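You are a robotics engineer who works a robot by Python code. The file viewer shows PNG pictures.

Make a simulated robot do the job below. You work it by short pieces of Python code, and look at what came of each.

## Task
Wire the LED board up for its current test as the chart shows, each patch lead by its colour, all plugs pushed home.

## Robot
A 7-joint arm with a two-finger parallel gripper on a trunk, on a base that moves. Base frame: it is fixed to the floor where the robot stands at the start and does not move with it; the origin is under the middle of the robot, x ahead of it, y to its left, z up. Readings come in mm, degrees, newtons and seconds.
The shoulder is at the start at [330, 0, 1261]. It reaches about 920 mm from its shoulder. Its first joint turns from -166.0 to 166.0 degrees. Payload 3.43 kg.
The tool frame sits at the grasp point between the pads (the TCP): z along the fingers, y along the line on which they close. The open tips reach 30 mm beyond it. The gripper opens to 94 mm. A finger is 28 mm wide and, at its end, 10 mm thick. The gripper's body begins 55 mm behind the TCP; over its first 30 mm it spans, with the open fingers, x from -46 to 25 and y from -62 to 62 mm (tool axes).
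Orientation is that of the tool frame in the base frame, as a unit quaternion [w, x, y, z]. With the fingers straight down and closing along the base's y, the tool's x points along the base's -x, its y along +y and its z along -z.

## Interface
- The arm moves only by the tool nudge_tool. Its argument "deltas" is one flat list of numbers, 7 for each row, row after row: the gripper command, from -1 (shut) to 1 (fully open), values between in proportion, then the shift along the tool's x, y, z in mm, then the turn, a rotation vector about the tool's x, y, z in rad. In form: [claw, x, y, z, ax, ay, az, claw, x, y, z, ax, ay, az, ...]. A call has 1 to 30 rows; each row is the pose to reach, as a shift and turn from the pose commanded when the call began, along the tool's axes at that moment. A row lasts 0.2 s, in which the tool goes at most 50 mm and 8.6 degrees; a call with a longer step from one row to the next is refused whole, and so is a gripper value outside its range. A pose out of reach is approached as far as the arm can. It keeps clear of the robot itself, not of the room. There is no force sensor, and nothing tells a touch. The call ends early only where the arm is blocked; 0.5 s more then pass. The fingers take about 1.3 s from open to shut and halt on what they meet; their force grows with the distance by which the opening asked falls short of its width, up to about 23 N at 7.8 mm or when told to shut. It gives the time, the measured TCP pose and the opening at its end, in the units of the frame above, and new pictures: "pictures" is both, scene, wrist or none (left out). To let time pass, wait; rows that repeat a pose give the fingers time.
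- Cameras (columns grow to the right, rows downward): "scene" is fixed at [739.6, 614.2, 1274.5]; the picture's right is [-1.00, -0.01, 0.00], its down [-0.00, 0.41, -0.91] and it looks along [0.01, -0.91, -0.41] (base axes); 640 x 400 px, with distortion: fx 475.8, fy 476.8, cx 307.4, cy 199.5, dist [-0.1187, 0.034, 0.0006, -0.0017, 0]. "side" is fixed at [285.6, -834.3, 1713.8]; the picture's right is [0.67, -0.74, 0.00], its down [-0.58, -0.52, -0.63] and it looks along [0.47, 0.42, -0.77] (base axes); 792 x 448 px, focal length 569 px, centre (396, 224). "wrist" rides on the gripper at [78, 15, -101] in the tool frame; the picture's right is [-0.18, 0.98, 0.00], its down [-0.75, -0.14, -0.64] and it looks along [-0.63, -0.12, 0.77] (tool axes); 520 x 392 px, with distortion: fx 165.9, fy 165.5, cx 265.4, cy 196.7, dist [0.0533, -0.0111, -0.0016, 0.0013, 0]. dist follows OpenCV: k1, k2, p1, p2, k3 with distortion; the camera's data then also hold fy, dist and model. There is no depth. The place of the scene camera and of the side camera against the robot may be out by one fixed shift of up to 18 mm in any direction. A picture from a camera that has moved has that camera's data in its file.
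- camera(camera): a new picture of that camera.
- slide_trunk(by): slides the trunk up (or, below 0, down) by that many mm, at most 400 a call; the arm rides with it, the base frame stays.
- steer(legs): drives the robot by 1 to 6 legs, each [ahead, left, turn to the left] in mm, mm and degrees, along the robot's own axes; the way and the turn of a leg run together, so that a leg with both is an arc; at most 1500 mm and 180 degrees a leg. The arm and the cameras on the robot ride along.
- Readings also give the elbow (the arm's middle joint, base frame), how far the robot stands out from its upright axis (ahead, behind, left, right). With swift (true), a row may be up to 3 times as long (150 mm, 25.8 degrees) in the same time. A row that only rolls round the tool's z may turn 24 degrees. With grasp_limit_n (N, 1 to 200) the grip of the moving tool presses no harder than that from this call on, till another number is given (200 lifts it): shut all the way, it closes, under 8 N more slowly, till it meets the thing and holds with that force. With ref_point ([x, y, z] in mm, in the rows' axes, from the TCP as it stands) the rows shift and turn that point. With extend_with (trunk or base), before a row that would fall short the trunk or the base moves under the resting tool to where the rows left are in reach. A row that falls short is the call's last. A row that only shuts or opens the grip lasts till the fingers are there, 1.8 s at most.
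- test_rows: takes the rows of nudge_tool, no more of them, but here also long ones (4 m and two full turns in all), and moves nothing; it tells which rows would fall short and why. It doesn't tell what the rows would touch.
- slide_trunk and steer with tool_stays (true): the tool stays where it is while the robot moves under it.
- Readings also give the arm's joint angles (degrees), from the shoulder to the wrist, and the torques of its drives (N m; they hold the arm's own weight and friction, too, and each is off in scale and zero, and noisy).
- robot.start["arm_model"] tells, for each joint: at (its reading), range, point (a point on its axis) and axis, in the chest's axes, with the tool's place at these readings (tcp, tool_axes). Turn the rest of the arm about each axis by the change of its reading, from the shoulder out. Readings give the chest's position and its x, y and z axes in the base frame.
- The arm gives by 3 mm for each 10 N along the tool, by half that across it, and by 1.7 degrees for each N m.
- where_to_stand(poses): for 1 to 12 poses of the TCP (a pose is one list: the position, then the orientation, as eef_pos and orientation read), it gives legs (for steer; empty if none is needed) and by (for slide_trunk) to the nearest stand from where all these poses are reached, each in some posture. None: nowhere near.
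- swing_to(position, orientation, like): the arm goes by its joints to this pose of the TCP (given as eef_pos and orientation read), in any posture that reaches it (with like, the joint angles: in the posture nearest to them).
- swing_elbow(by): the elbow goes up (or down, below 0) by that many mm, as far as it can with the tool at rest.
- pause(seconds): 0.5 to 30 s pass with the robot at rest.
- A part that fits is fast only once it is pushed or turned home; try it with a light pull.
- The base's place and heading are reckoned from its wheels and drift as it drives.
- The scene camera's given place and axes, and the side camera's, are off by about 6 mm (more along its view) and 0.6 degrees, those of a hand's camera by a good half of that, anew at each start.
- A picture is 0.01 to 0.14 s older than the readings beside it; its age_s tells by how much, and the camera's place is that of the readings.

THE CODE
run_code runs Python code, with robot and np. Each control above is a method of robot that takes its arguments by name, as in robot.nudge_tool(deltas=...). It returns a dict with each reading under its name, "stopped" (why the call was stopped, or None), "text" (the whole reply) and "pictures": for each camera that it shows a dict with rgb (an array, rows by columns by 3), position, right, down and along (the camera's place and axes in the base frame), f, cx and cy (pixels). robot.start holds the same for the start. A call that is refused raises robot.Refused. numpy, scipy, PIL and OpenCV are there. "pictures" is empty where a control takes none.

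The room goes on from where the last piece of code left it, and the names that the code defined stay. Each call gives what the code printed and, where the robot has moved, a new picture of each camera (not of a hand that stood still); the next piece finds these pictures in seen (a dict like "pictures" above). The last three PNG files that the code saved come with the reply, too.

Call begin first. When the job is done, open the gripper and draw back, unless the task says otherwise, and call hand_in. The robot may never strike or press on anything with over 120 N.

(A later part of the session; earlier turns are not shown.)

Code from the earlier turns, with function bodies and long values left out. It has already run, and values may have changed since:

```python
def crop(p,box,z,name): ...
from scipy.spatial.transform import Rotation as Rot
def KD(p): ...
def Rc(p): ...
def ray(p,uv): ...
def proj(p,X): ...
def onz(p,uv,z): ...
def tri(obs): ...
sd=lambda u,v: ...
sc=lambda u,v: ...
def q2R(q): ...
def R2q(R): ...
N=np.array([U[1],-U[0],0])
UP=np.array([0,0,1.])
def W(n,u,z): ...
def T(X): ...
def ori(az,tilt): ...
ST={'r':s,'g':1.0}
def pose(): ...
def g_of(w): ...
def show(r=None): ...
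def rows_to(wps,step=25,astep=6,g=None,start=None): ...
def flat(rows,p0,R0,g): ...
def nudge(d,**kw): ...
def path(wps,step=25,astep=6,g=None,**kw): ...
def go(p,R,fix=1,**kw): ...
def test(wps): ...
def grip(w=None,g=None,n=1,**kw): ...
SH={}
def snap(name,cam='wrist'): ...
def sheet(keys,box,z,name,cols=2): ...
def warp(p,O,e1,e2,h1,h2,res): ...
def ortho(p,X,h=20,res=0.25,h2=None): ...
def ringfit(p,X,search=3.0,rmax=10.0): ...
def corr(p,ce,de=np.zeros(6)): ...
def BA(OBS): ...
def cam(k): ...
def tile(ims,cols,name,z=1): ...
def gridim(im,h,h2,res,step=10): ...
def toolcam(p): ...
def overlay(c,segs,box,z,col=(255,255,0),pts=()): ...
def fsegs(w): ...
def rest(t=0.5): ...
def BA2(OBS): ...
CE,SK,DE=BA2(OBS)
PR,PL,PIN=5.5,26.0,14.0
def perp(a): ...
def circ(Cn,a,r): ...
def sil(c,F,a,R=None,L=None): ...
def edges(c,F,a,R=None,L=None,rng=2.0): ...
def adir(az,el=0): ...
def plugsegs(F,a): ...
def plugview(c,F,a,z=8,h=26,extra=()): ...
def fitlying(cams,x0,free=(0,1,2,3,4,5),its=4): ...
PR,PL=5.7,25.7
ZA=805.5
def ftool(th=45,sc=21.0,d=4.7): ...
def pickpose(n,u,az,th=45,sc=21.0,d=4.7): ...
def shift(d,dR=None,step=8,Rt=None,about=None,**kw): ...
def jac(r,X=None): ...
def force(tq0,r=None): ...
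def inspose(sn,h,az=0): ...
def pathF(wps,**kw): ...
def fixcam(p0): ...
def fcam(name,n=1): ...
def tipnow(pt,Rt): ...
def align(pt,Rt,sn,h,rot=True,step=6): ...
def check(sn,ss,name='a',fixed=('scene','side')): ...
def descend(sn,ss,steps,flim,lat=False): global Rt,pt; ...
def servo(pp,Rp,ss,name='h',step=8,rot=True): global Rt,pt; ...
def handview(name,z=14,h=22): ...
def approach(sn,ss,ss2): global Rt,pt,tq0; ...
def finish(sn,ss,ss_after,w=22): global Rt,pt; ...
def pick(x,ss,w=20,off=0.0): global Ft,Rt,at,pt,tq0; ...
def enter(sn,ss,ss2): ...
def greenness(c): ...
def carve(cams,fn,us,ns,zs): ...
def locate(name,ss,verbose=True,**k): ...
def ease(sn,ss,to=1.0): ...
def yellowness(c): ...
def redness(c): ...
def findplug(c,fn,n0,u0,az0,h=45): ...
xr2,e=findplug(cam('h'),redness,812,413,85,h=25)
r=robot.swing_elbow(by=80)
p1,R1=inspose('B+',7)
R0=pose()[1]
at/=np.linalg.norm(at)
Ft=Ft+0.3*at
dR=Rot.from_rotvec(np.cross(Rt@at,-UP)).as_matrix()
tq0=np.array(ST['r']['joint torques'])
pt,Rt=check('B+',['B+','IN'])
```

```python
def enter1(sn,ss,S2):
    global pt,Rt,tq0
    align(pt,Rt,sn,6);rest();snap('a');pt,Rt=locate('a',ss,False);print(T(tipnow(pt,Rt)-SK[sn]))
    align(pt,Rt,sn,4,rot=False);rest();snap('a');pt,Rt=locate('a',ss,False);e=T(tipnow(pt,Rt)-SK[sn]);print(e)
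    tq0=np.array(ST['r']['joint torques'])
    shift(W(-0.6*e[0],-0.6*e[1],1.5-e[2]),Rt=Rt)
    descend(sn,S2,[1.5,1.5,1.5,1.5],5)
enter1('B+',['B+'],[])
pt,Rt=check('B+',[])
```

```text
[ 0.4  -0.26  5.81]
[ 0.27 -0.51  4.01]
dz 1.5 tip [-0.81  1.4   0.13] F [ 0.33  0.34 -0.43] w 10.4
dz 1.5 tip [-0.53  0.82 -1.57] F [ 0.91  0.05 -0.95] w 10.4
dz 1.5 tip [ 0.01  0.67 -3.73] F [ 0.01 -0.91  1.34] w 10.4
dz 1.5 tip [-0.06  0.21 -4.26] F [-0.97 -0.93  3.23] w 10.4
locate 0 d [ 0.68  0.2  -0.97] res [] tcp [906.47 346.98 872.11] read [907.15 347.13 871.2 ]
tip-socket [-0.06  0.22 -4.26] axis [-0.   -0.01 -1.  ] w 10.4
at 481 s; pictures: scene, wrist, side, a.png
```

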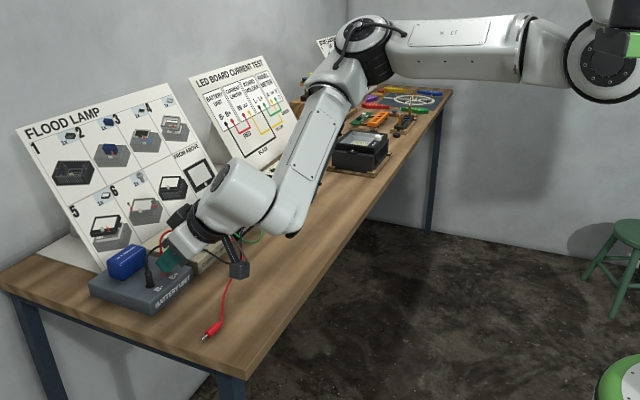

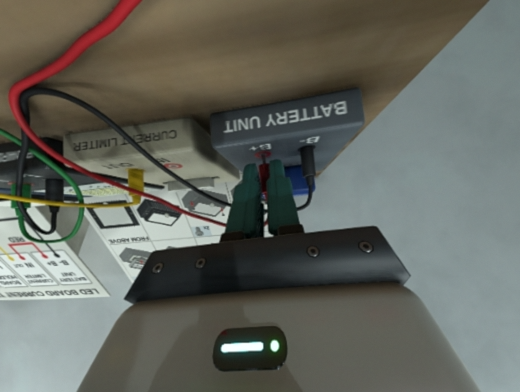

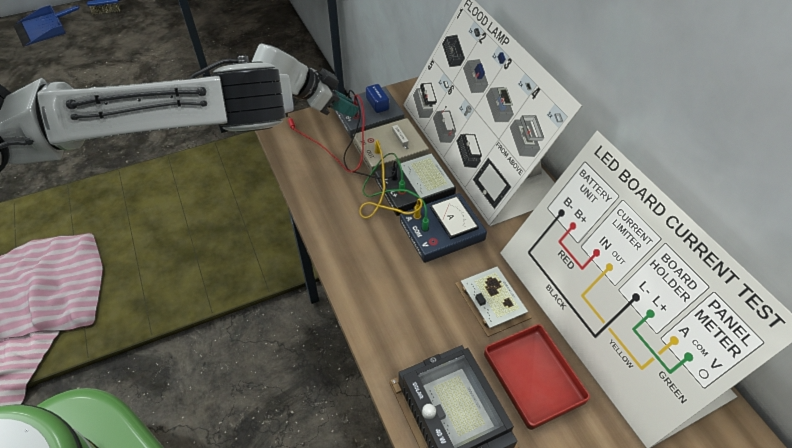

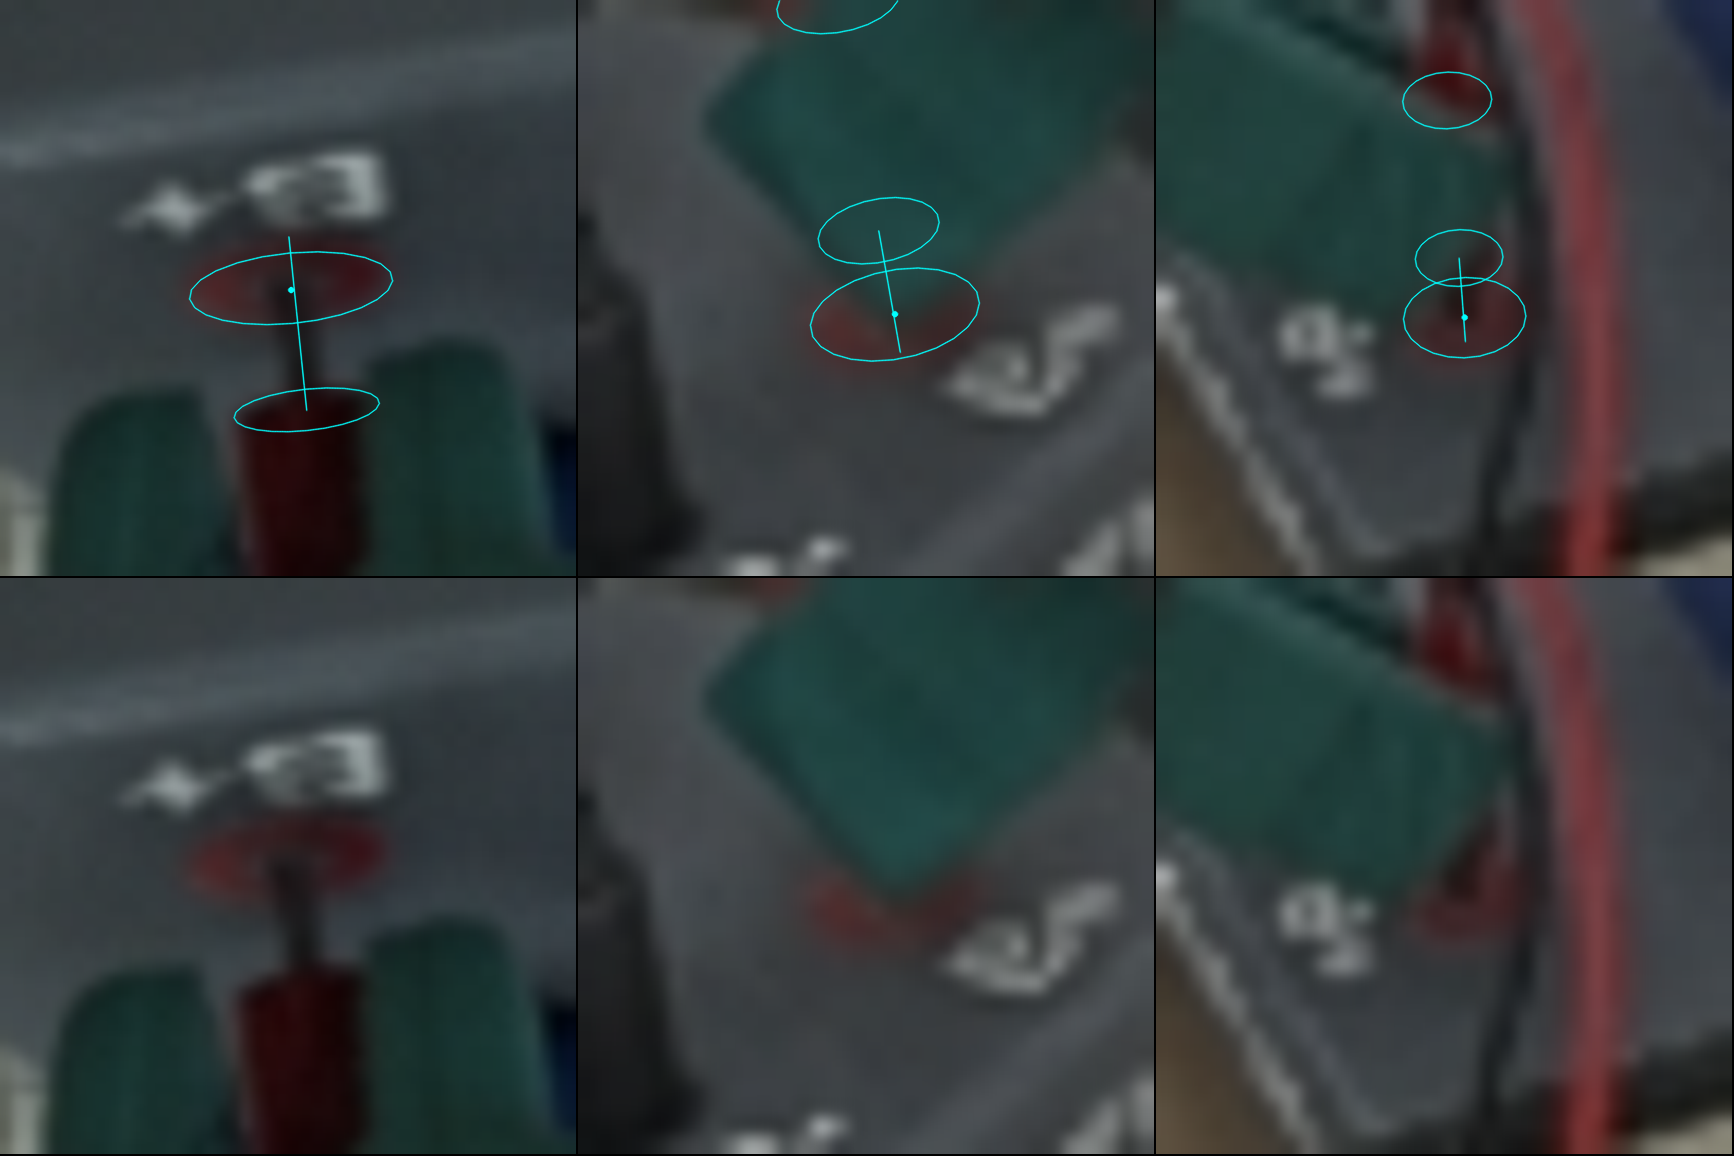

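```python
descend('B+',[],[3,3,3,2,2,2,2,2,1.5],15.5)
print('---');finish('B+',[],[],w=18)
p0,R0=pose()
path([(W(820,350,935),R0),(W(800,350,970),ori(0,30)),(W(790,350,965),ori(-45,0)),(W(785,345,930),ori(-95,-45))]);show()
go(W(785,345,885),ori(-95,-45),fix=0,step=15);rest();show();snap('h');pt,Rt=locate('h',['IN'])
xr1,e=findplug(cam('h'),redness,790,412,85,h=40);print(xr1,e)
tile([plugview(cam('h'),W(*xr1[:3]),adir(xr1[3]),10,35)],1,'b.png')
crop(fcam('side'),(270,80,420,200),7,'c.png')
```

```text
dz 3 tip [-0.21 -0.11 -7.03] F [2.2  0.32 2.72] w 10.4
dz 3 tip [-0.25  0.73 -8.19] F [-0.31 -0.61  5.97] w 10.4
dz 3 tip [-0.66 -0.08 -9.51] F [1.   0.56 8.74] w 10.4
dz 2 tip [ -0.74   0.24 -10.13] F [ 1.36 -0.34 10.94] w 10.4
dz 2 tip [ -1.68   0.85 -13.31] F [ 2.63 -0.11  8.1 ] w 10.4
dz 2 tip [ -0.9    0.15 -15.31] F [ 2.53 -1.85  9.44] w 10.4
dz 2 tip [ -0.51   0.17 -14.94] F [ 1.13 -1.28 13.69] w 10.4
dz 2 tip [ -1.17   0.08 -15.54] F [ 0.85 -1.19 16.96] w 10.4
---
dz -4 tip [ -0.18  -0.43 -14.87] F [-1.68 -2.18 10.7 ] w 10.4
dz -4 tip [ -0.74  -0.02 -15.59] F [ 3.14 -1.17  2.67] w 10.4
dz -2.3246888348199404 tip [ -0.57   0.23 -15.47] F [ 3.2  -0.05 -0.68] w 10.4
dz -1.2 tip [ -0.8    0.14 -15.9 ] F [ 4.98  0.55 -3.18] w 10.4
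locate 0 d [-0.29  0.01 -0.82] res [] tcp [875.66 347.81 891.83] read [875.4  347.99 891.  ]
t 506.2 tcp(n,u,z) [786.48 346.99 931.1 ] zt [ 0.06  0.7  -0.71] w 18.3 q [67.2, 70.3, -94.4, 116.5, 81.6, -51.2, 164.5] elb [498.6, -307.0, 1072.3] stopped None
t 507.8 tcp(n,u,z) [786.86 343.34 883.  ] zt [ 0.06  0.7  -0.71] w 18.3 q [67.8, 66.4, -98.3, 113.2, 79.2, -48.8, 159.7] elb [492.5, -300.3, 1046.8] stopped None
locate 1 d [ 0.4  -0.71  0.13] res [-0.02  0.09] tcp [785.86 343.23 882.89] read [786.86 343.34 883.  ]
[801.97 430.19 805.5   82.07   5.7   25.7 ] 0.34796470629542087
at 508 s; pictures: scene, wrist, side, a.png, b.png, c.png
```

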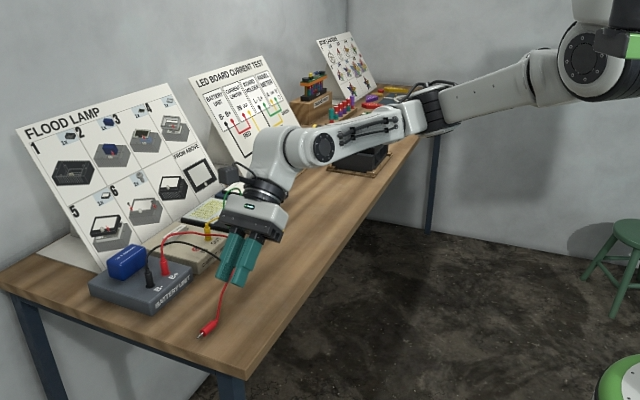

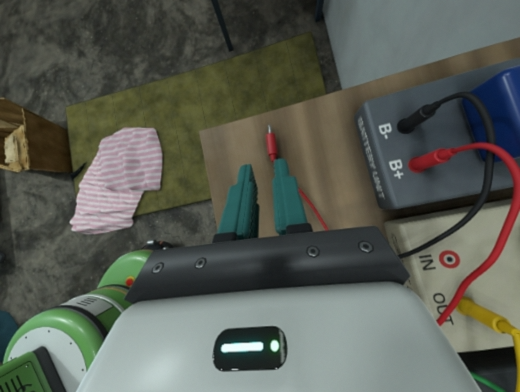

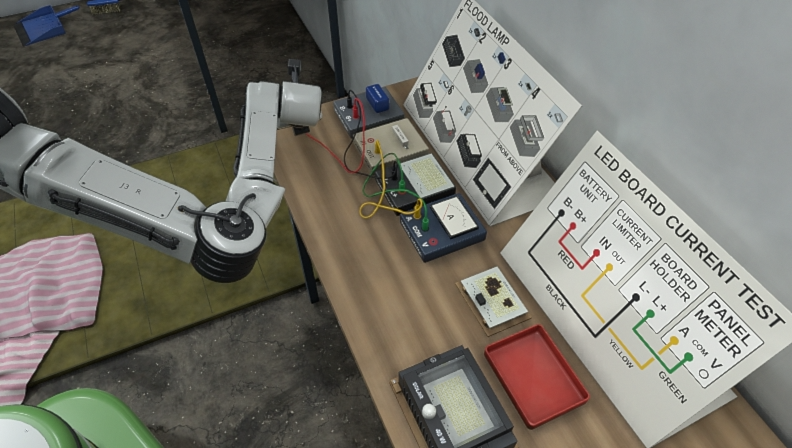

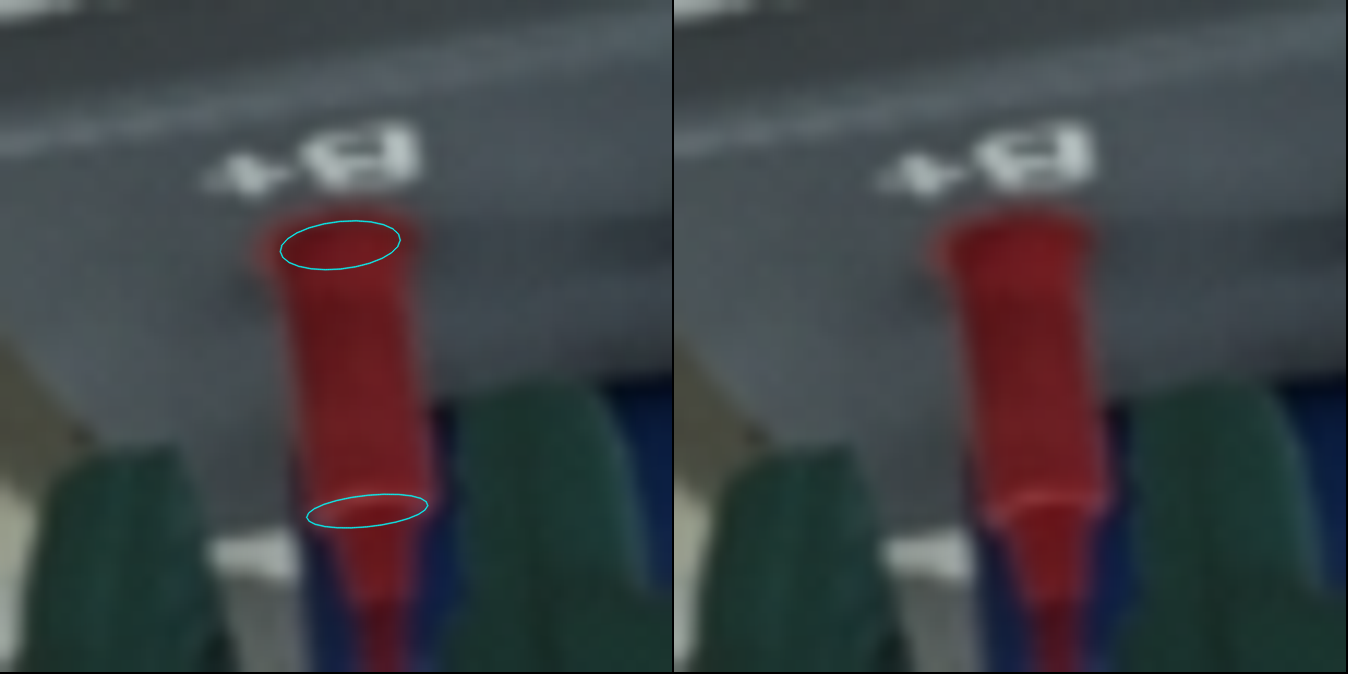

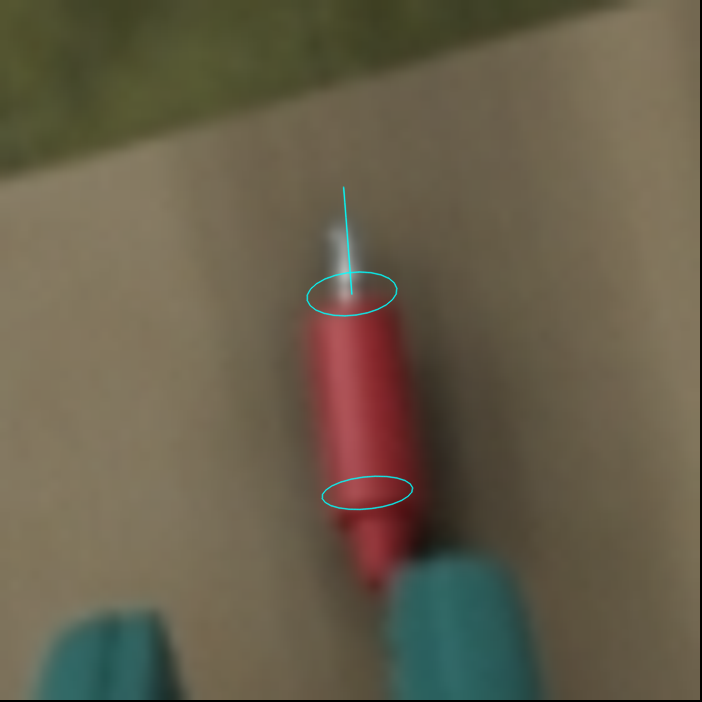

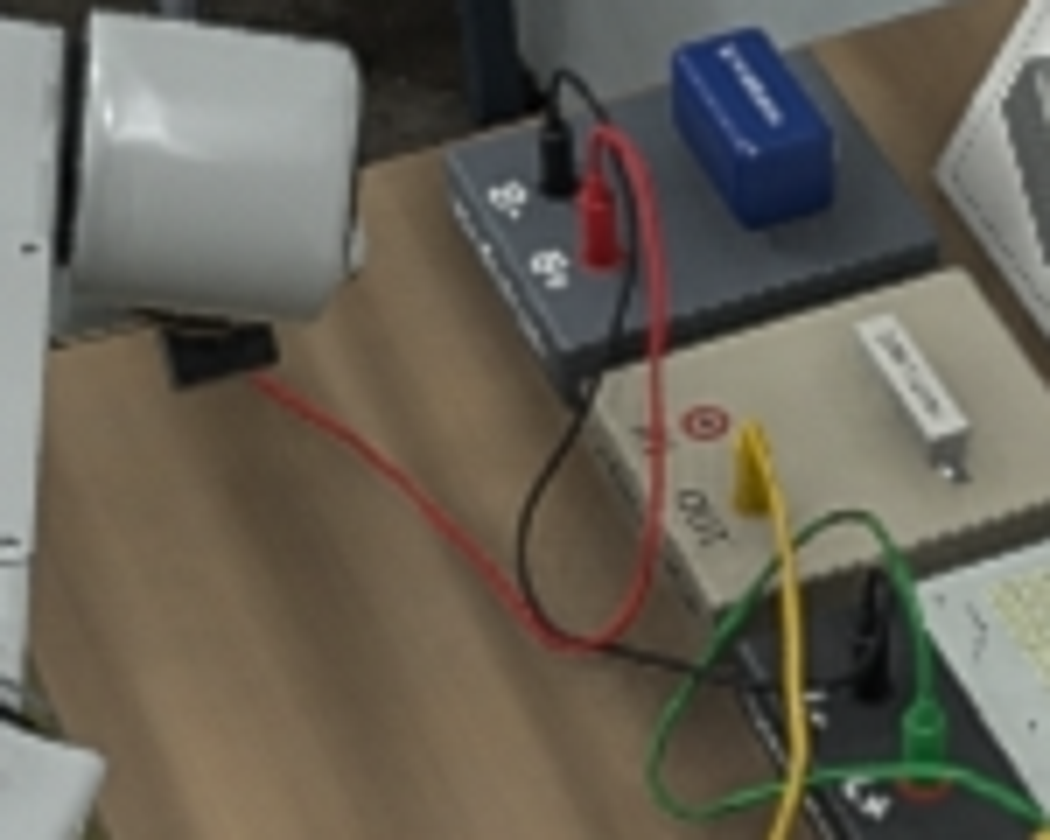

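```python
carve([cam('h'),fcam('scene'),fcam('side')],redness,[220,235,245,256,270,285,300],np.arange(850,950,1.),np.arange(838,910,1.))
r=robot.swing_elbow(by=70);ST['r']=r;rest();snap('h');pt,Rt=locate('h',['IN'])
pp,Rp=pickpose(801.5,425.7,85)
servo(pp+42*UP-35*adir(85),Rp,['IN'],step=15);show()
xr1,e=fitlying([cam('h')],[801.5,425.7,ZA,85,PR,PL],free=(0,1,3));print(xr1,e)
tile([plugview(cam('h'),W(*xr1[:3]),adir(xr1[3]),12,30)],1,'a.png')
crop(fcam('scene'),(140,210,290,360),6,'b.png')
```

```text
220 [900. 220. 847.] 2.09
235 [907. 235. 855.] 2.34
245 [911. 245. 859.] 2.22
256 [916. 256. 865.] 2.22
270 [922. 270. 874.] 2.48
285 [928. 285. 880.] 2.61
300 [932. 300. 885.] 2.66
locate 1 d [ 0.33 -0.7   0.06] res [-0.03  0.09] tcp [785.76 343.27 883.02] read [786.86 343.34 883.1 ]
err [ 0.74 -0.37 -0.97] rot [ 0.07 -0.39  0.16] w 18.3
t 510.6 tcp(n,u,z) [796.27 358.86 875.3 ] zt [ 0.06  0.7  -0.71] w 18.3 q [62.3, 77.2, -107.1, 110.0, 84.2, -35.1, 162.9] elb [526.5, -302.1, 1107.4] stopped None
[801.22 427.43 805.5   89.08   5.7   25.7 ] 0.4325813646290065
at 511 s; pictures: scene, wrist, side, a.png, b.png
```

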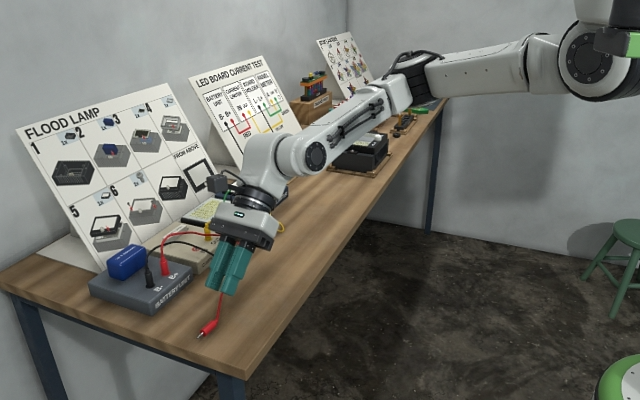

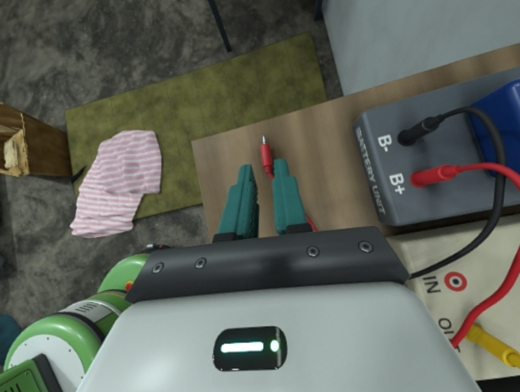

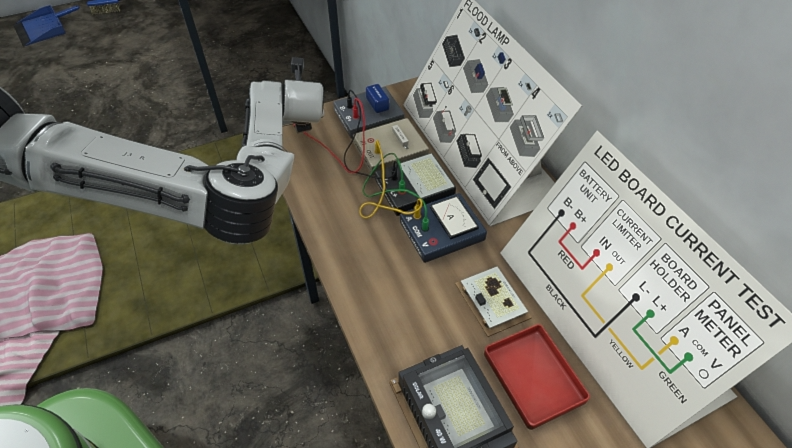

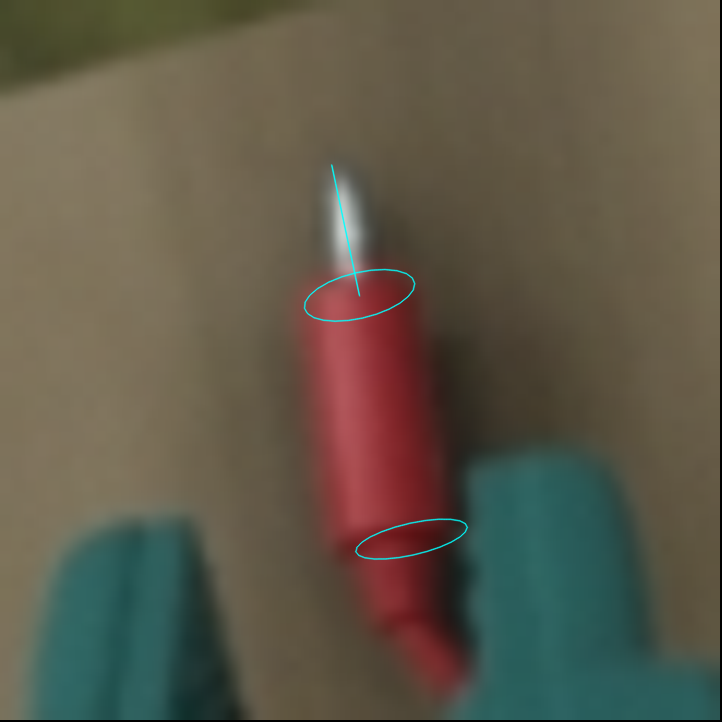

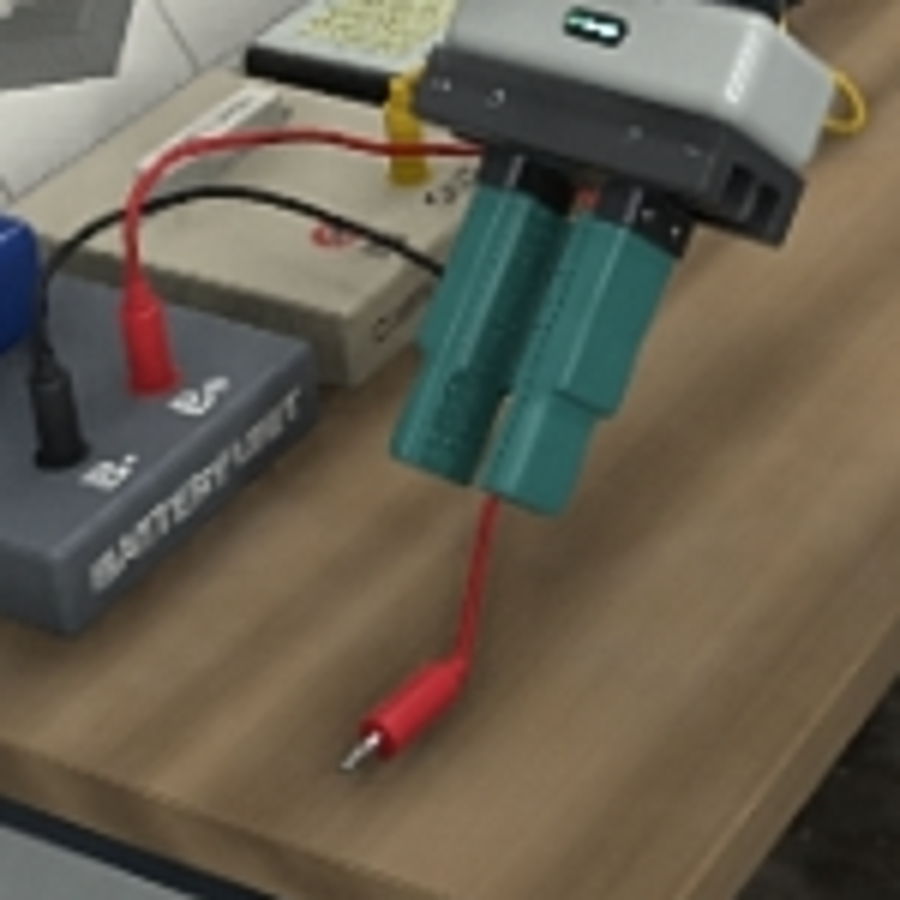

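```python
xr1=np.array([801.2,426.5,ZA,84.2,PR,PL])
tile([plugview(cam('h'),W(*xr1[:3]),adir(xr1[3]),12,30)],1,'c.png')
pick(xr1,['IN'],w=22);show()
```

```text
err [-1.29  0.64  1.1 ] rot [-0.07  0.03 -0.09] w 22.5
err [ 1.95 -0.49 -1.64] rot [-0.08  0.05 -0.  ] w 22.5
err [-0.54  0.01  0.62] rot [-0.03  0.04  0.01] w 22.5
F [ 0.72  0.03 -0.75]
err [0.04 0.52 0.32] rot [-0.04  0.04 -0.  ] w 22.5
F [-0.26 -0.62  0.92]
in hand [ 5.82  0.26 41.37] [0.71 0.   0.7 ] w 10.6 [797.58 393.5  830.86]
w 10.5
t 519.5 tcp(n,u,z) [799.39 394.2  847.  ] zt [ 0.07  0.7  -0.71] w 10.5 q [57.0, 74.0, -108.7, 105.8, 77.7, -33.1, 167.5] elb [552.6, -277.6, 1087.8] stopped None
at 520 s; pictures: scene, wrist, side, c.png, a.png
```

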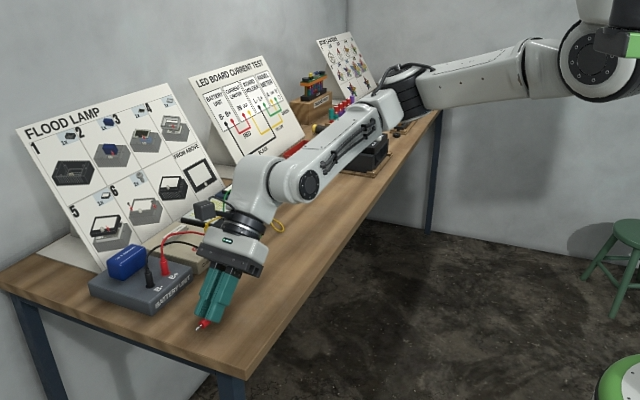

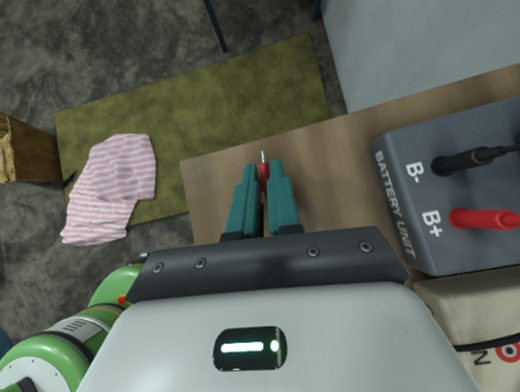

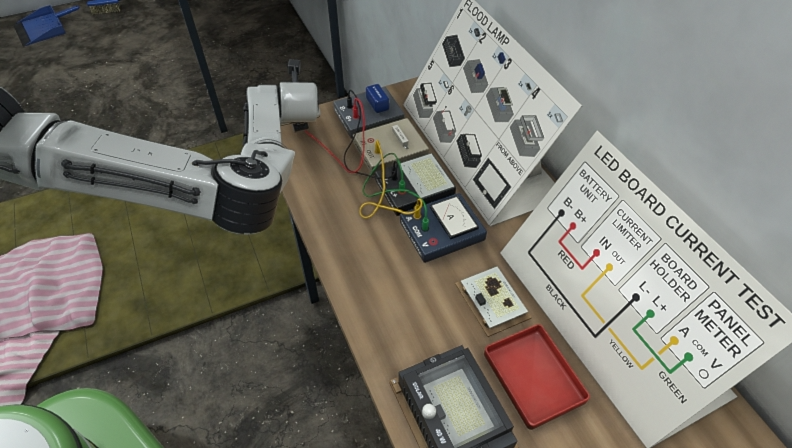

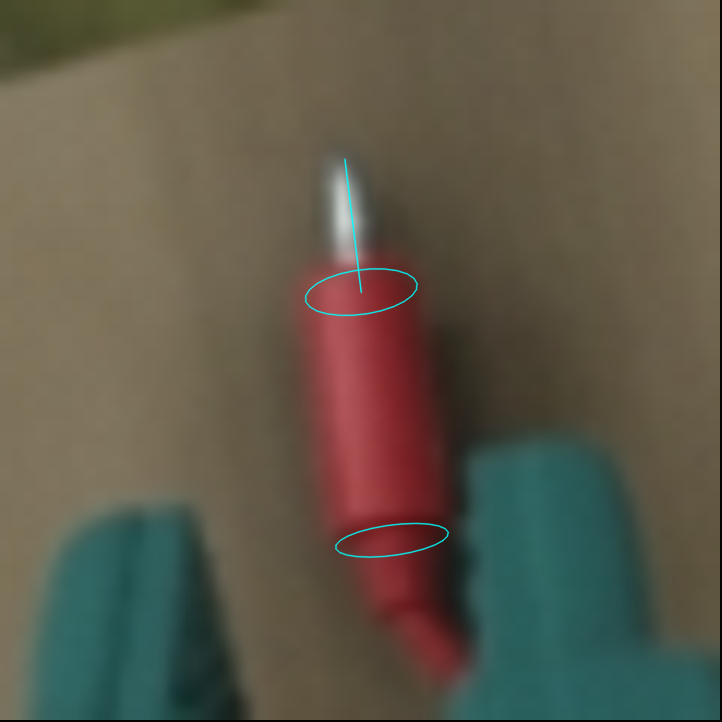

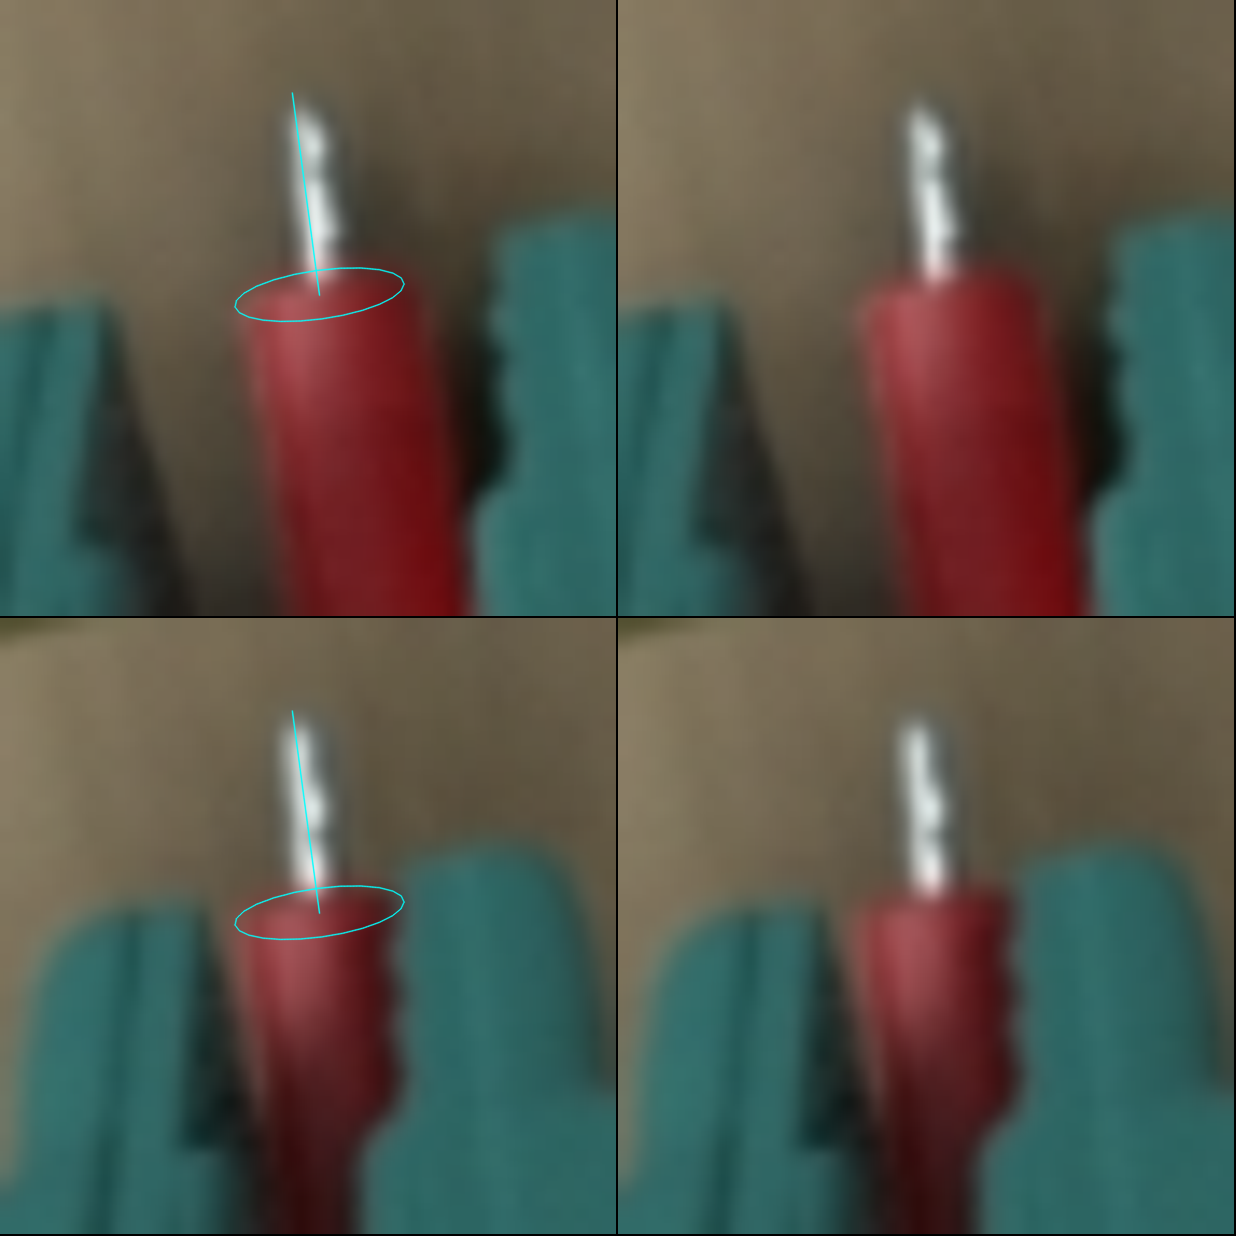

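```python
Ft=np.array([5.55,0.7,41.45]);at=np.array([.707,0.005,.707]);at/=np.linalg.norm(at)
p1,R1=inspose('IN',7);R0=pose()[1]
pathF([(W(800,405,860),R0),(W(800,340,885),ori(-50,0)),(W(830,275,900),R1),(W(870,258,905),R1)],step=10);rest();show();snap('a')
pt,Rt=locate('a',['IN'])
tile(handview('a'),2,'a.png')
cs,cd=fcam('scene'),fcam('side')
crop(cs,(130,170,330,330),5,'b.png');crop(cd,(290,80,440,230),6.5,'c.png')
carve([cam('a'),cs,cd],redness,[235,245,256,270,285,300],np.arange(885,950,1.),np.arange(838,905,1.))
```

```text
t 528.5 tcp(n,u,z) [842.81 256.85 937.6 ] zt [ 0.71 -0.01 -0.7 ] w 10.6 q [54.2, 101.3, -128.0, 123.4, 27.1, -66.3, 120.6] elb [569.4, -281.8, 1249.6] stopped None
locate 1 d [-0.3  -0.18  1.19] res [-0.11  0.27] tcp [843.47 256.69 937.21] read [842.81 256.85 937.6 ]
235 [921. 235. 859.] 2.69
245 [922. 245. 862.] 2.12
256 [923. 256. 867.] 2.62
270 [926. 270. 873.] 2.41
285 [911. 285. 884.] 2.75
300 [913. 300. 889.] 2.86
at 529 s; pictures: scene, wrist, side, a.png, b.png, c.png
```

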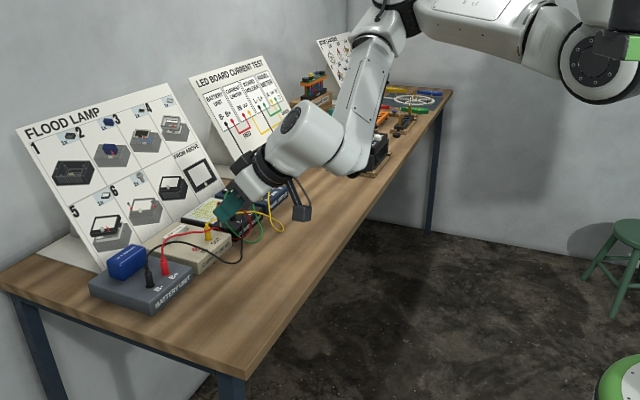

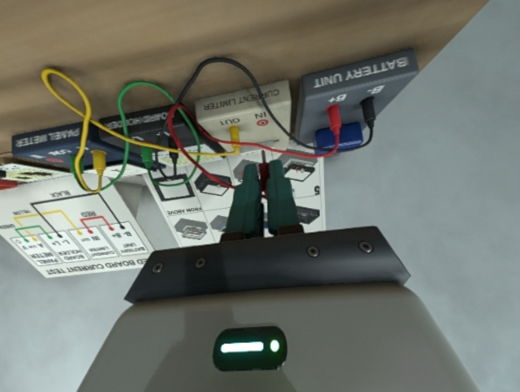

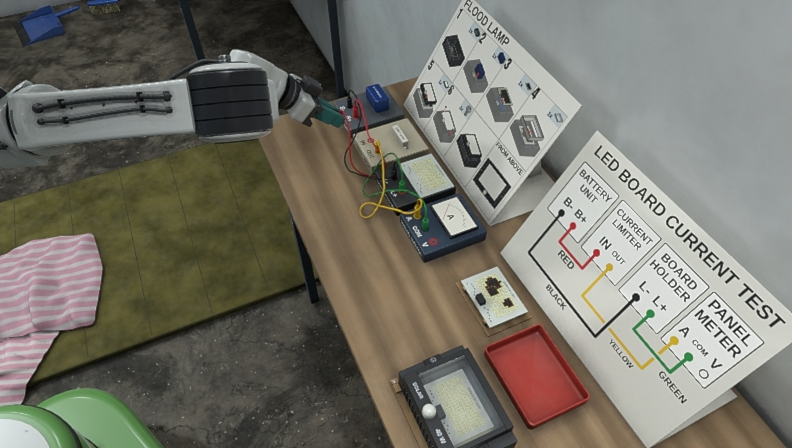

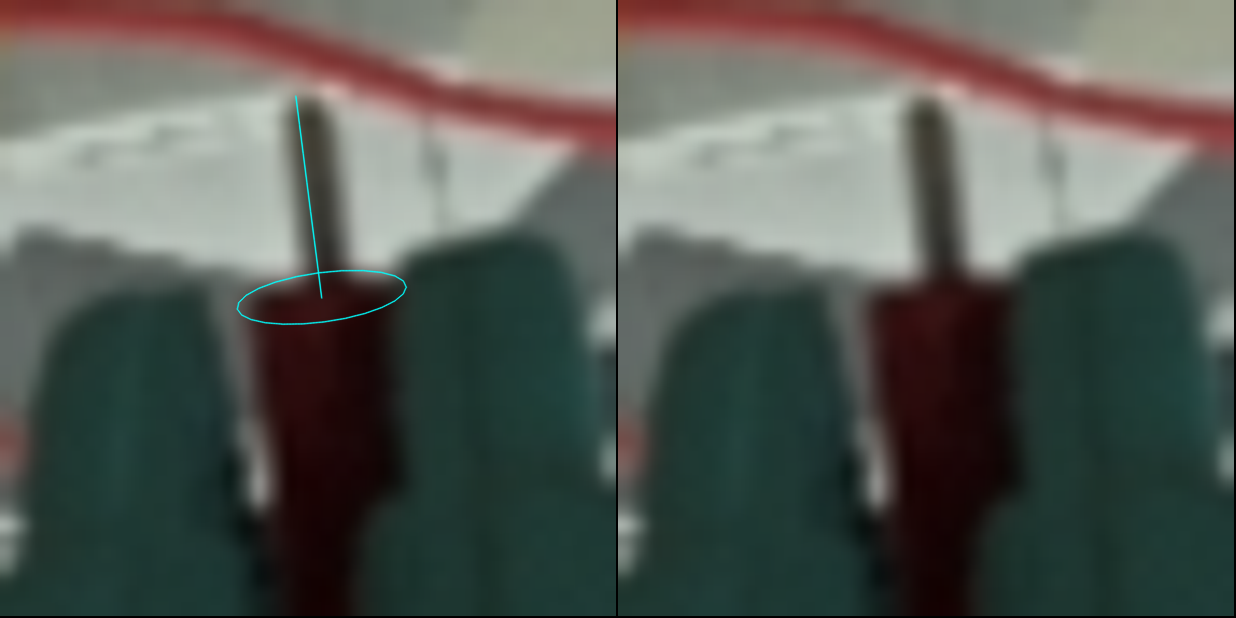

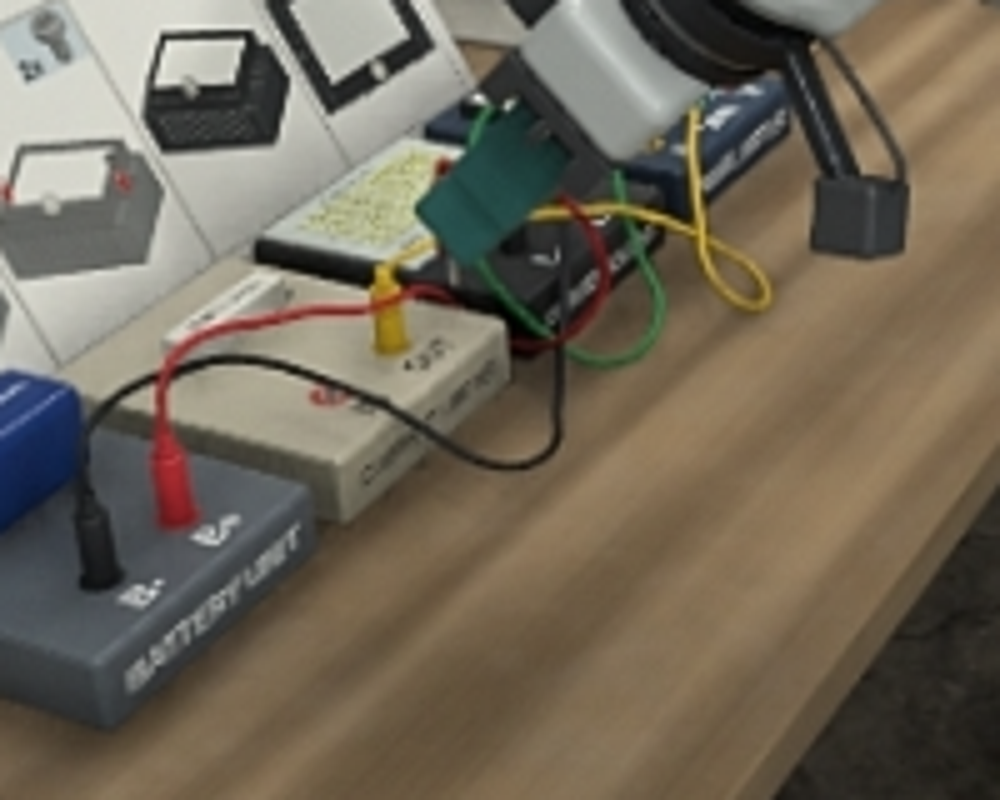

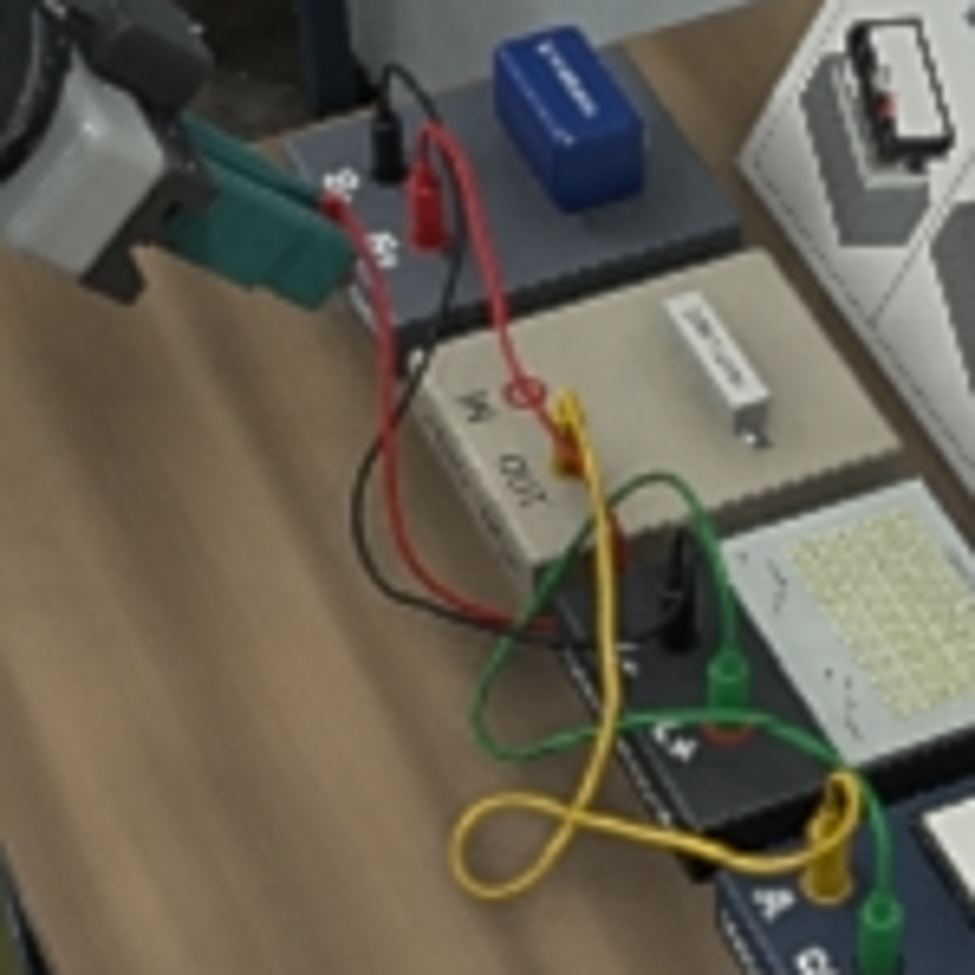

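```python
Ft[1]=1.1;at[1]=0.025;at/=np.linalg.norm(at)
dR=Rot.from_rotvec(np.cross(Rt@at,-UP)).as_matrix()
shift(SK['IN']+25*N+60*UP-tipnow(pt,Rt),dR,Rt=Rt,about=Ft+PIN*at,step=10);rest();snap('a');pt,Rt=locate('a',['IN'])
cs,cd=fcam('scene'),fcam('side')
carve([cam('a'),cs,cd],redness,[240,256,270,280],np.arange(905,955,1.),np.arange(845,885,1.))
shift(SK['IN']+25*N+22*UP-tipnow(pt,Rt),Rt=Rt,step=6);rest();snap('a');pt,Rt=locate('a',['IN'])
print(T(tipnow(pt,Rt)-SK['IN']))
crop(SH['a'],(160,80,370,240),5,'a.png');crop(fcam('scene'),(140,190,280,310),7,'b.png');crop(fcam('side'),(320,90,430,200),8,'c.png')
```

```text
locate 1 d [-0.72  0.21  0.29] res [-0.01 -0.01] tcp [930.03 256.66 937.68] read [929.43 256.85 938.2 ]
240 [921. 240. 861.] 2.29
256 [923. 256. 867.] 2.68
270 [926. 270. 873.] 2.37
280 [928. 280. 875.] 2.21
locate 1 d [ 0.46  0.11 -0.15] res [ 0.03 -0.02] tcp [931.61 256.03 898.53] read [932.17 256.07 898.6 ]
[25.36  0.03 21.31]
at 534 s; pictures: scene, wrist, side, a.png, b.png, c.png
```

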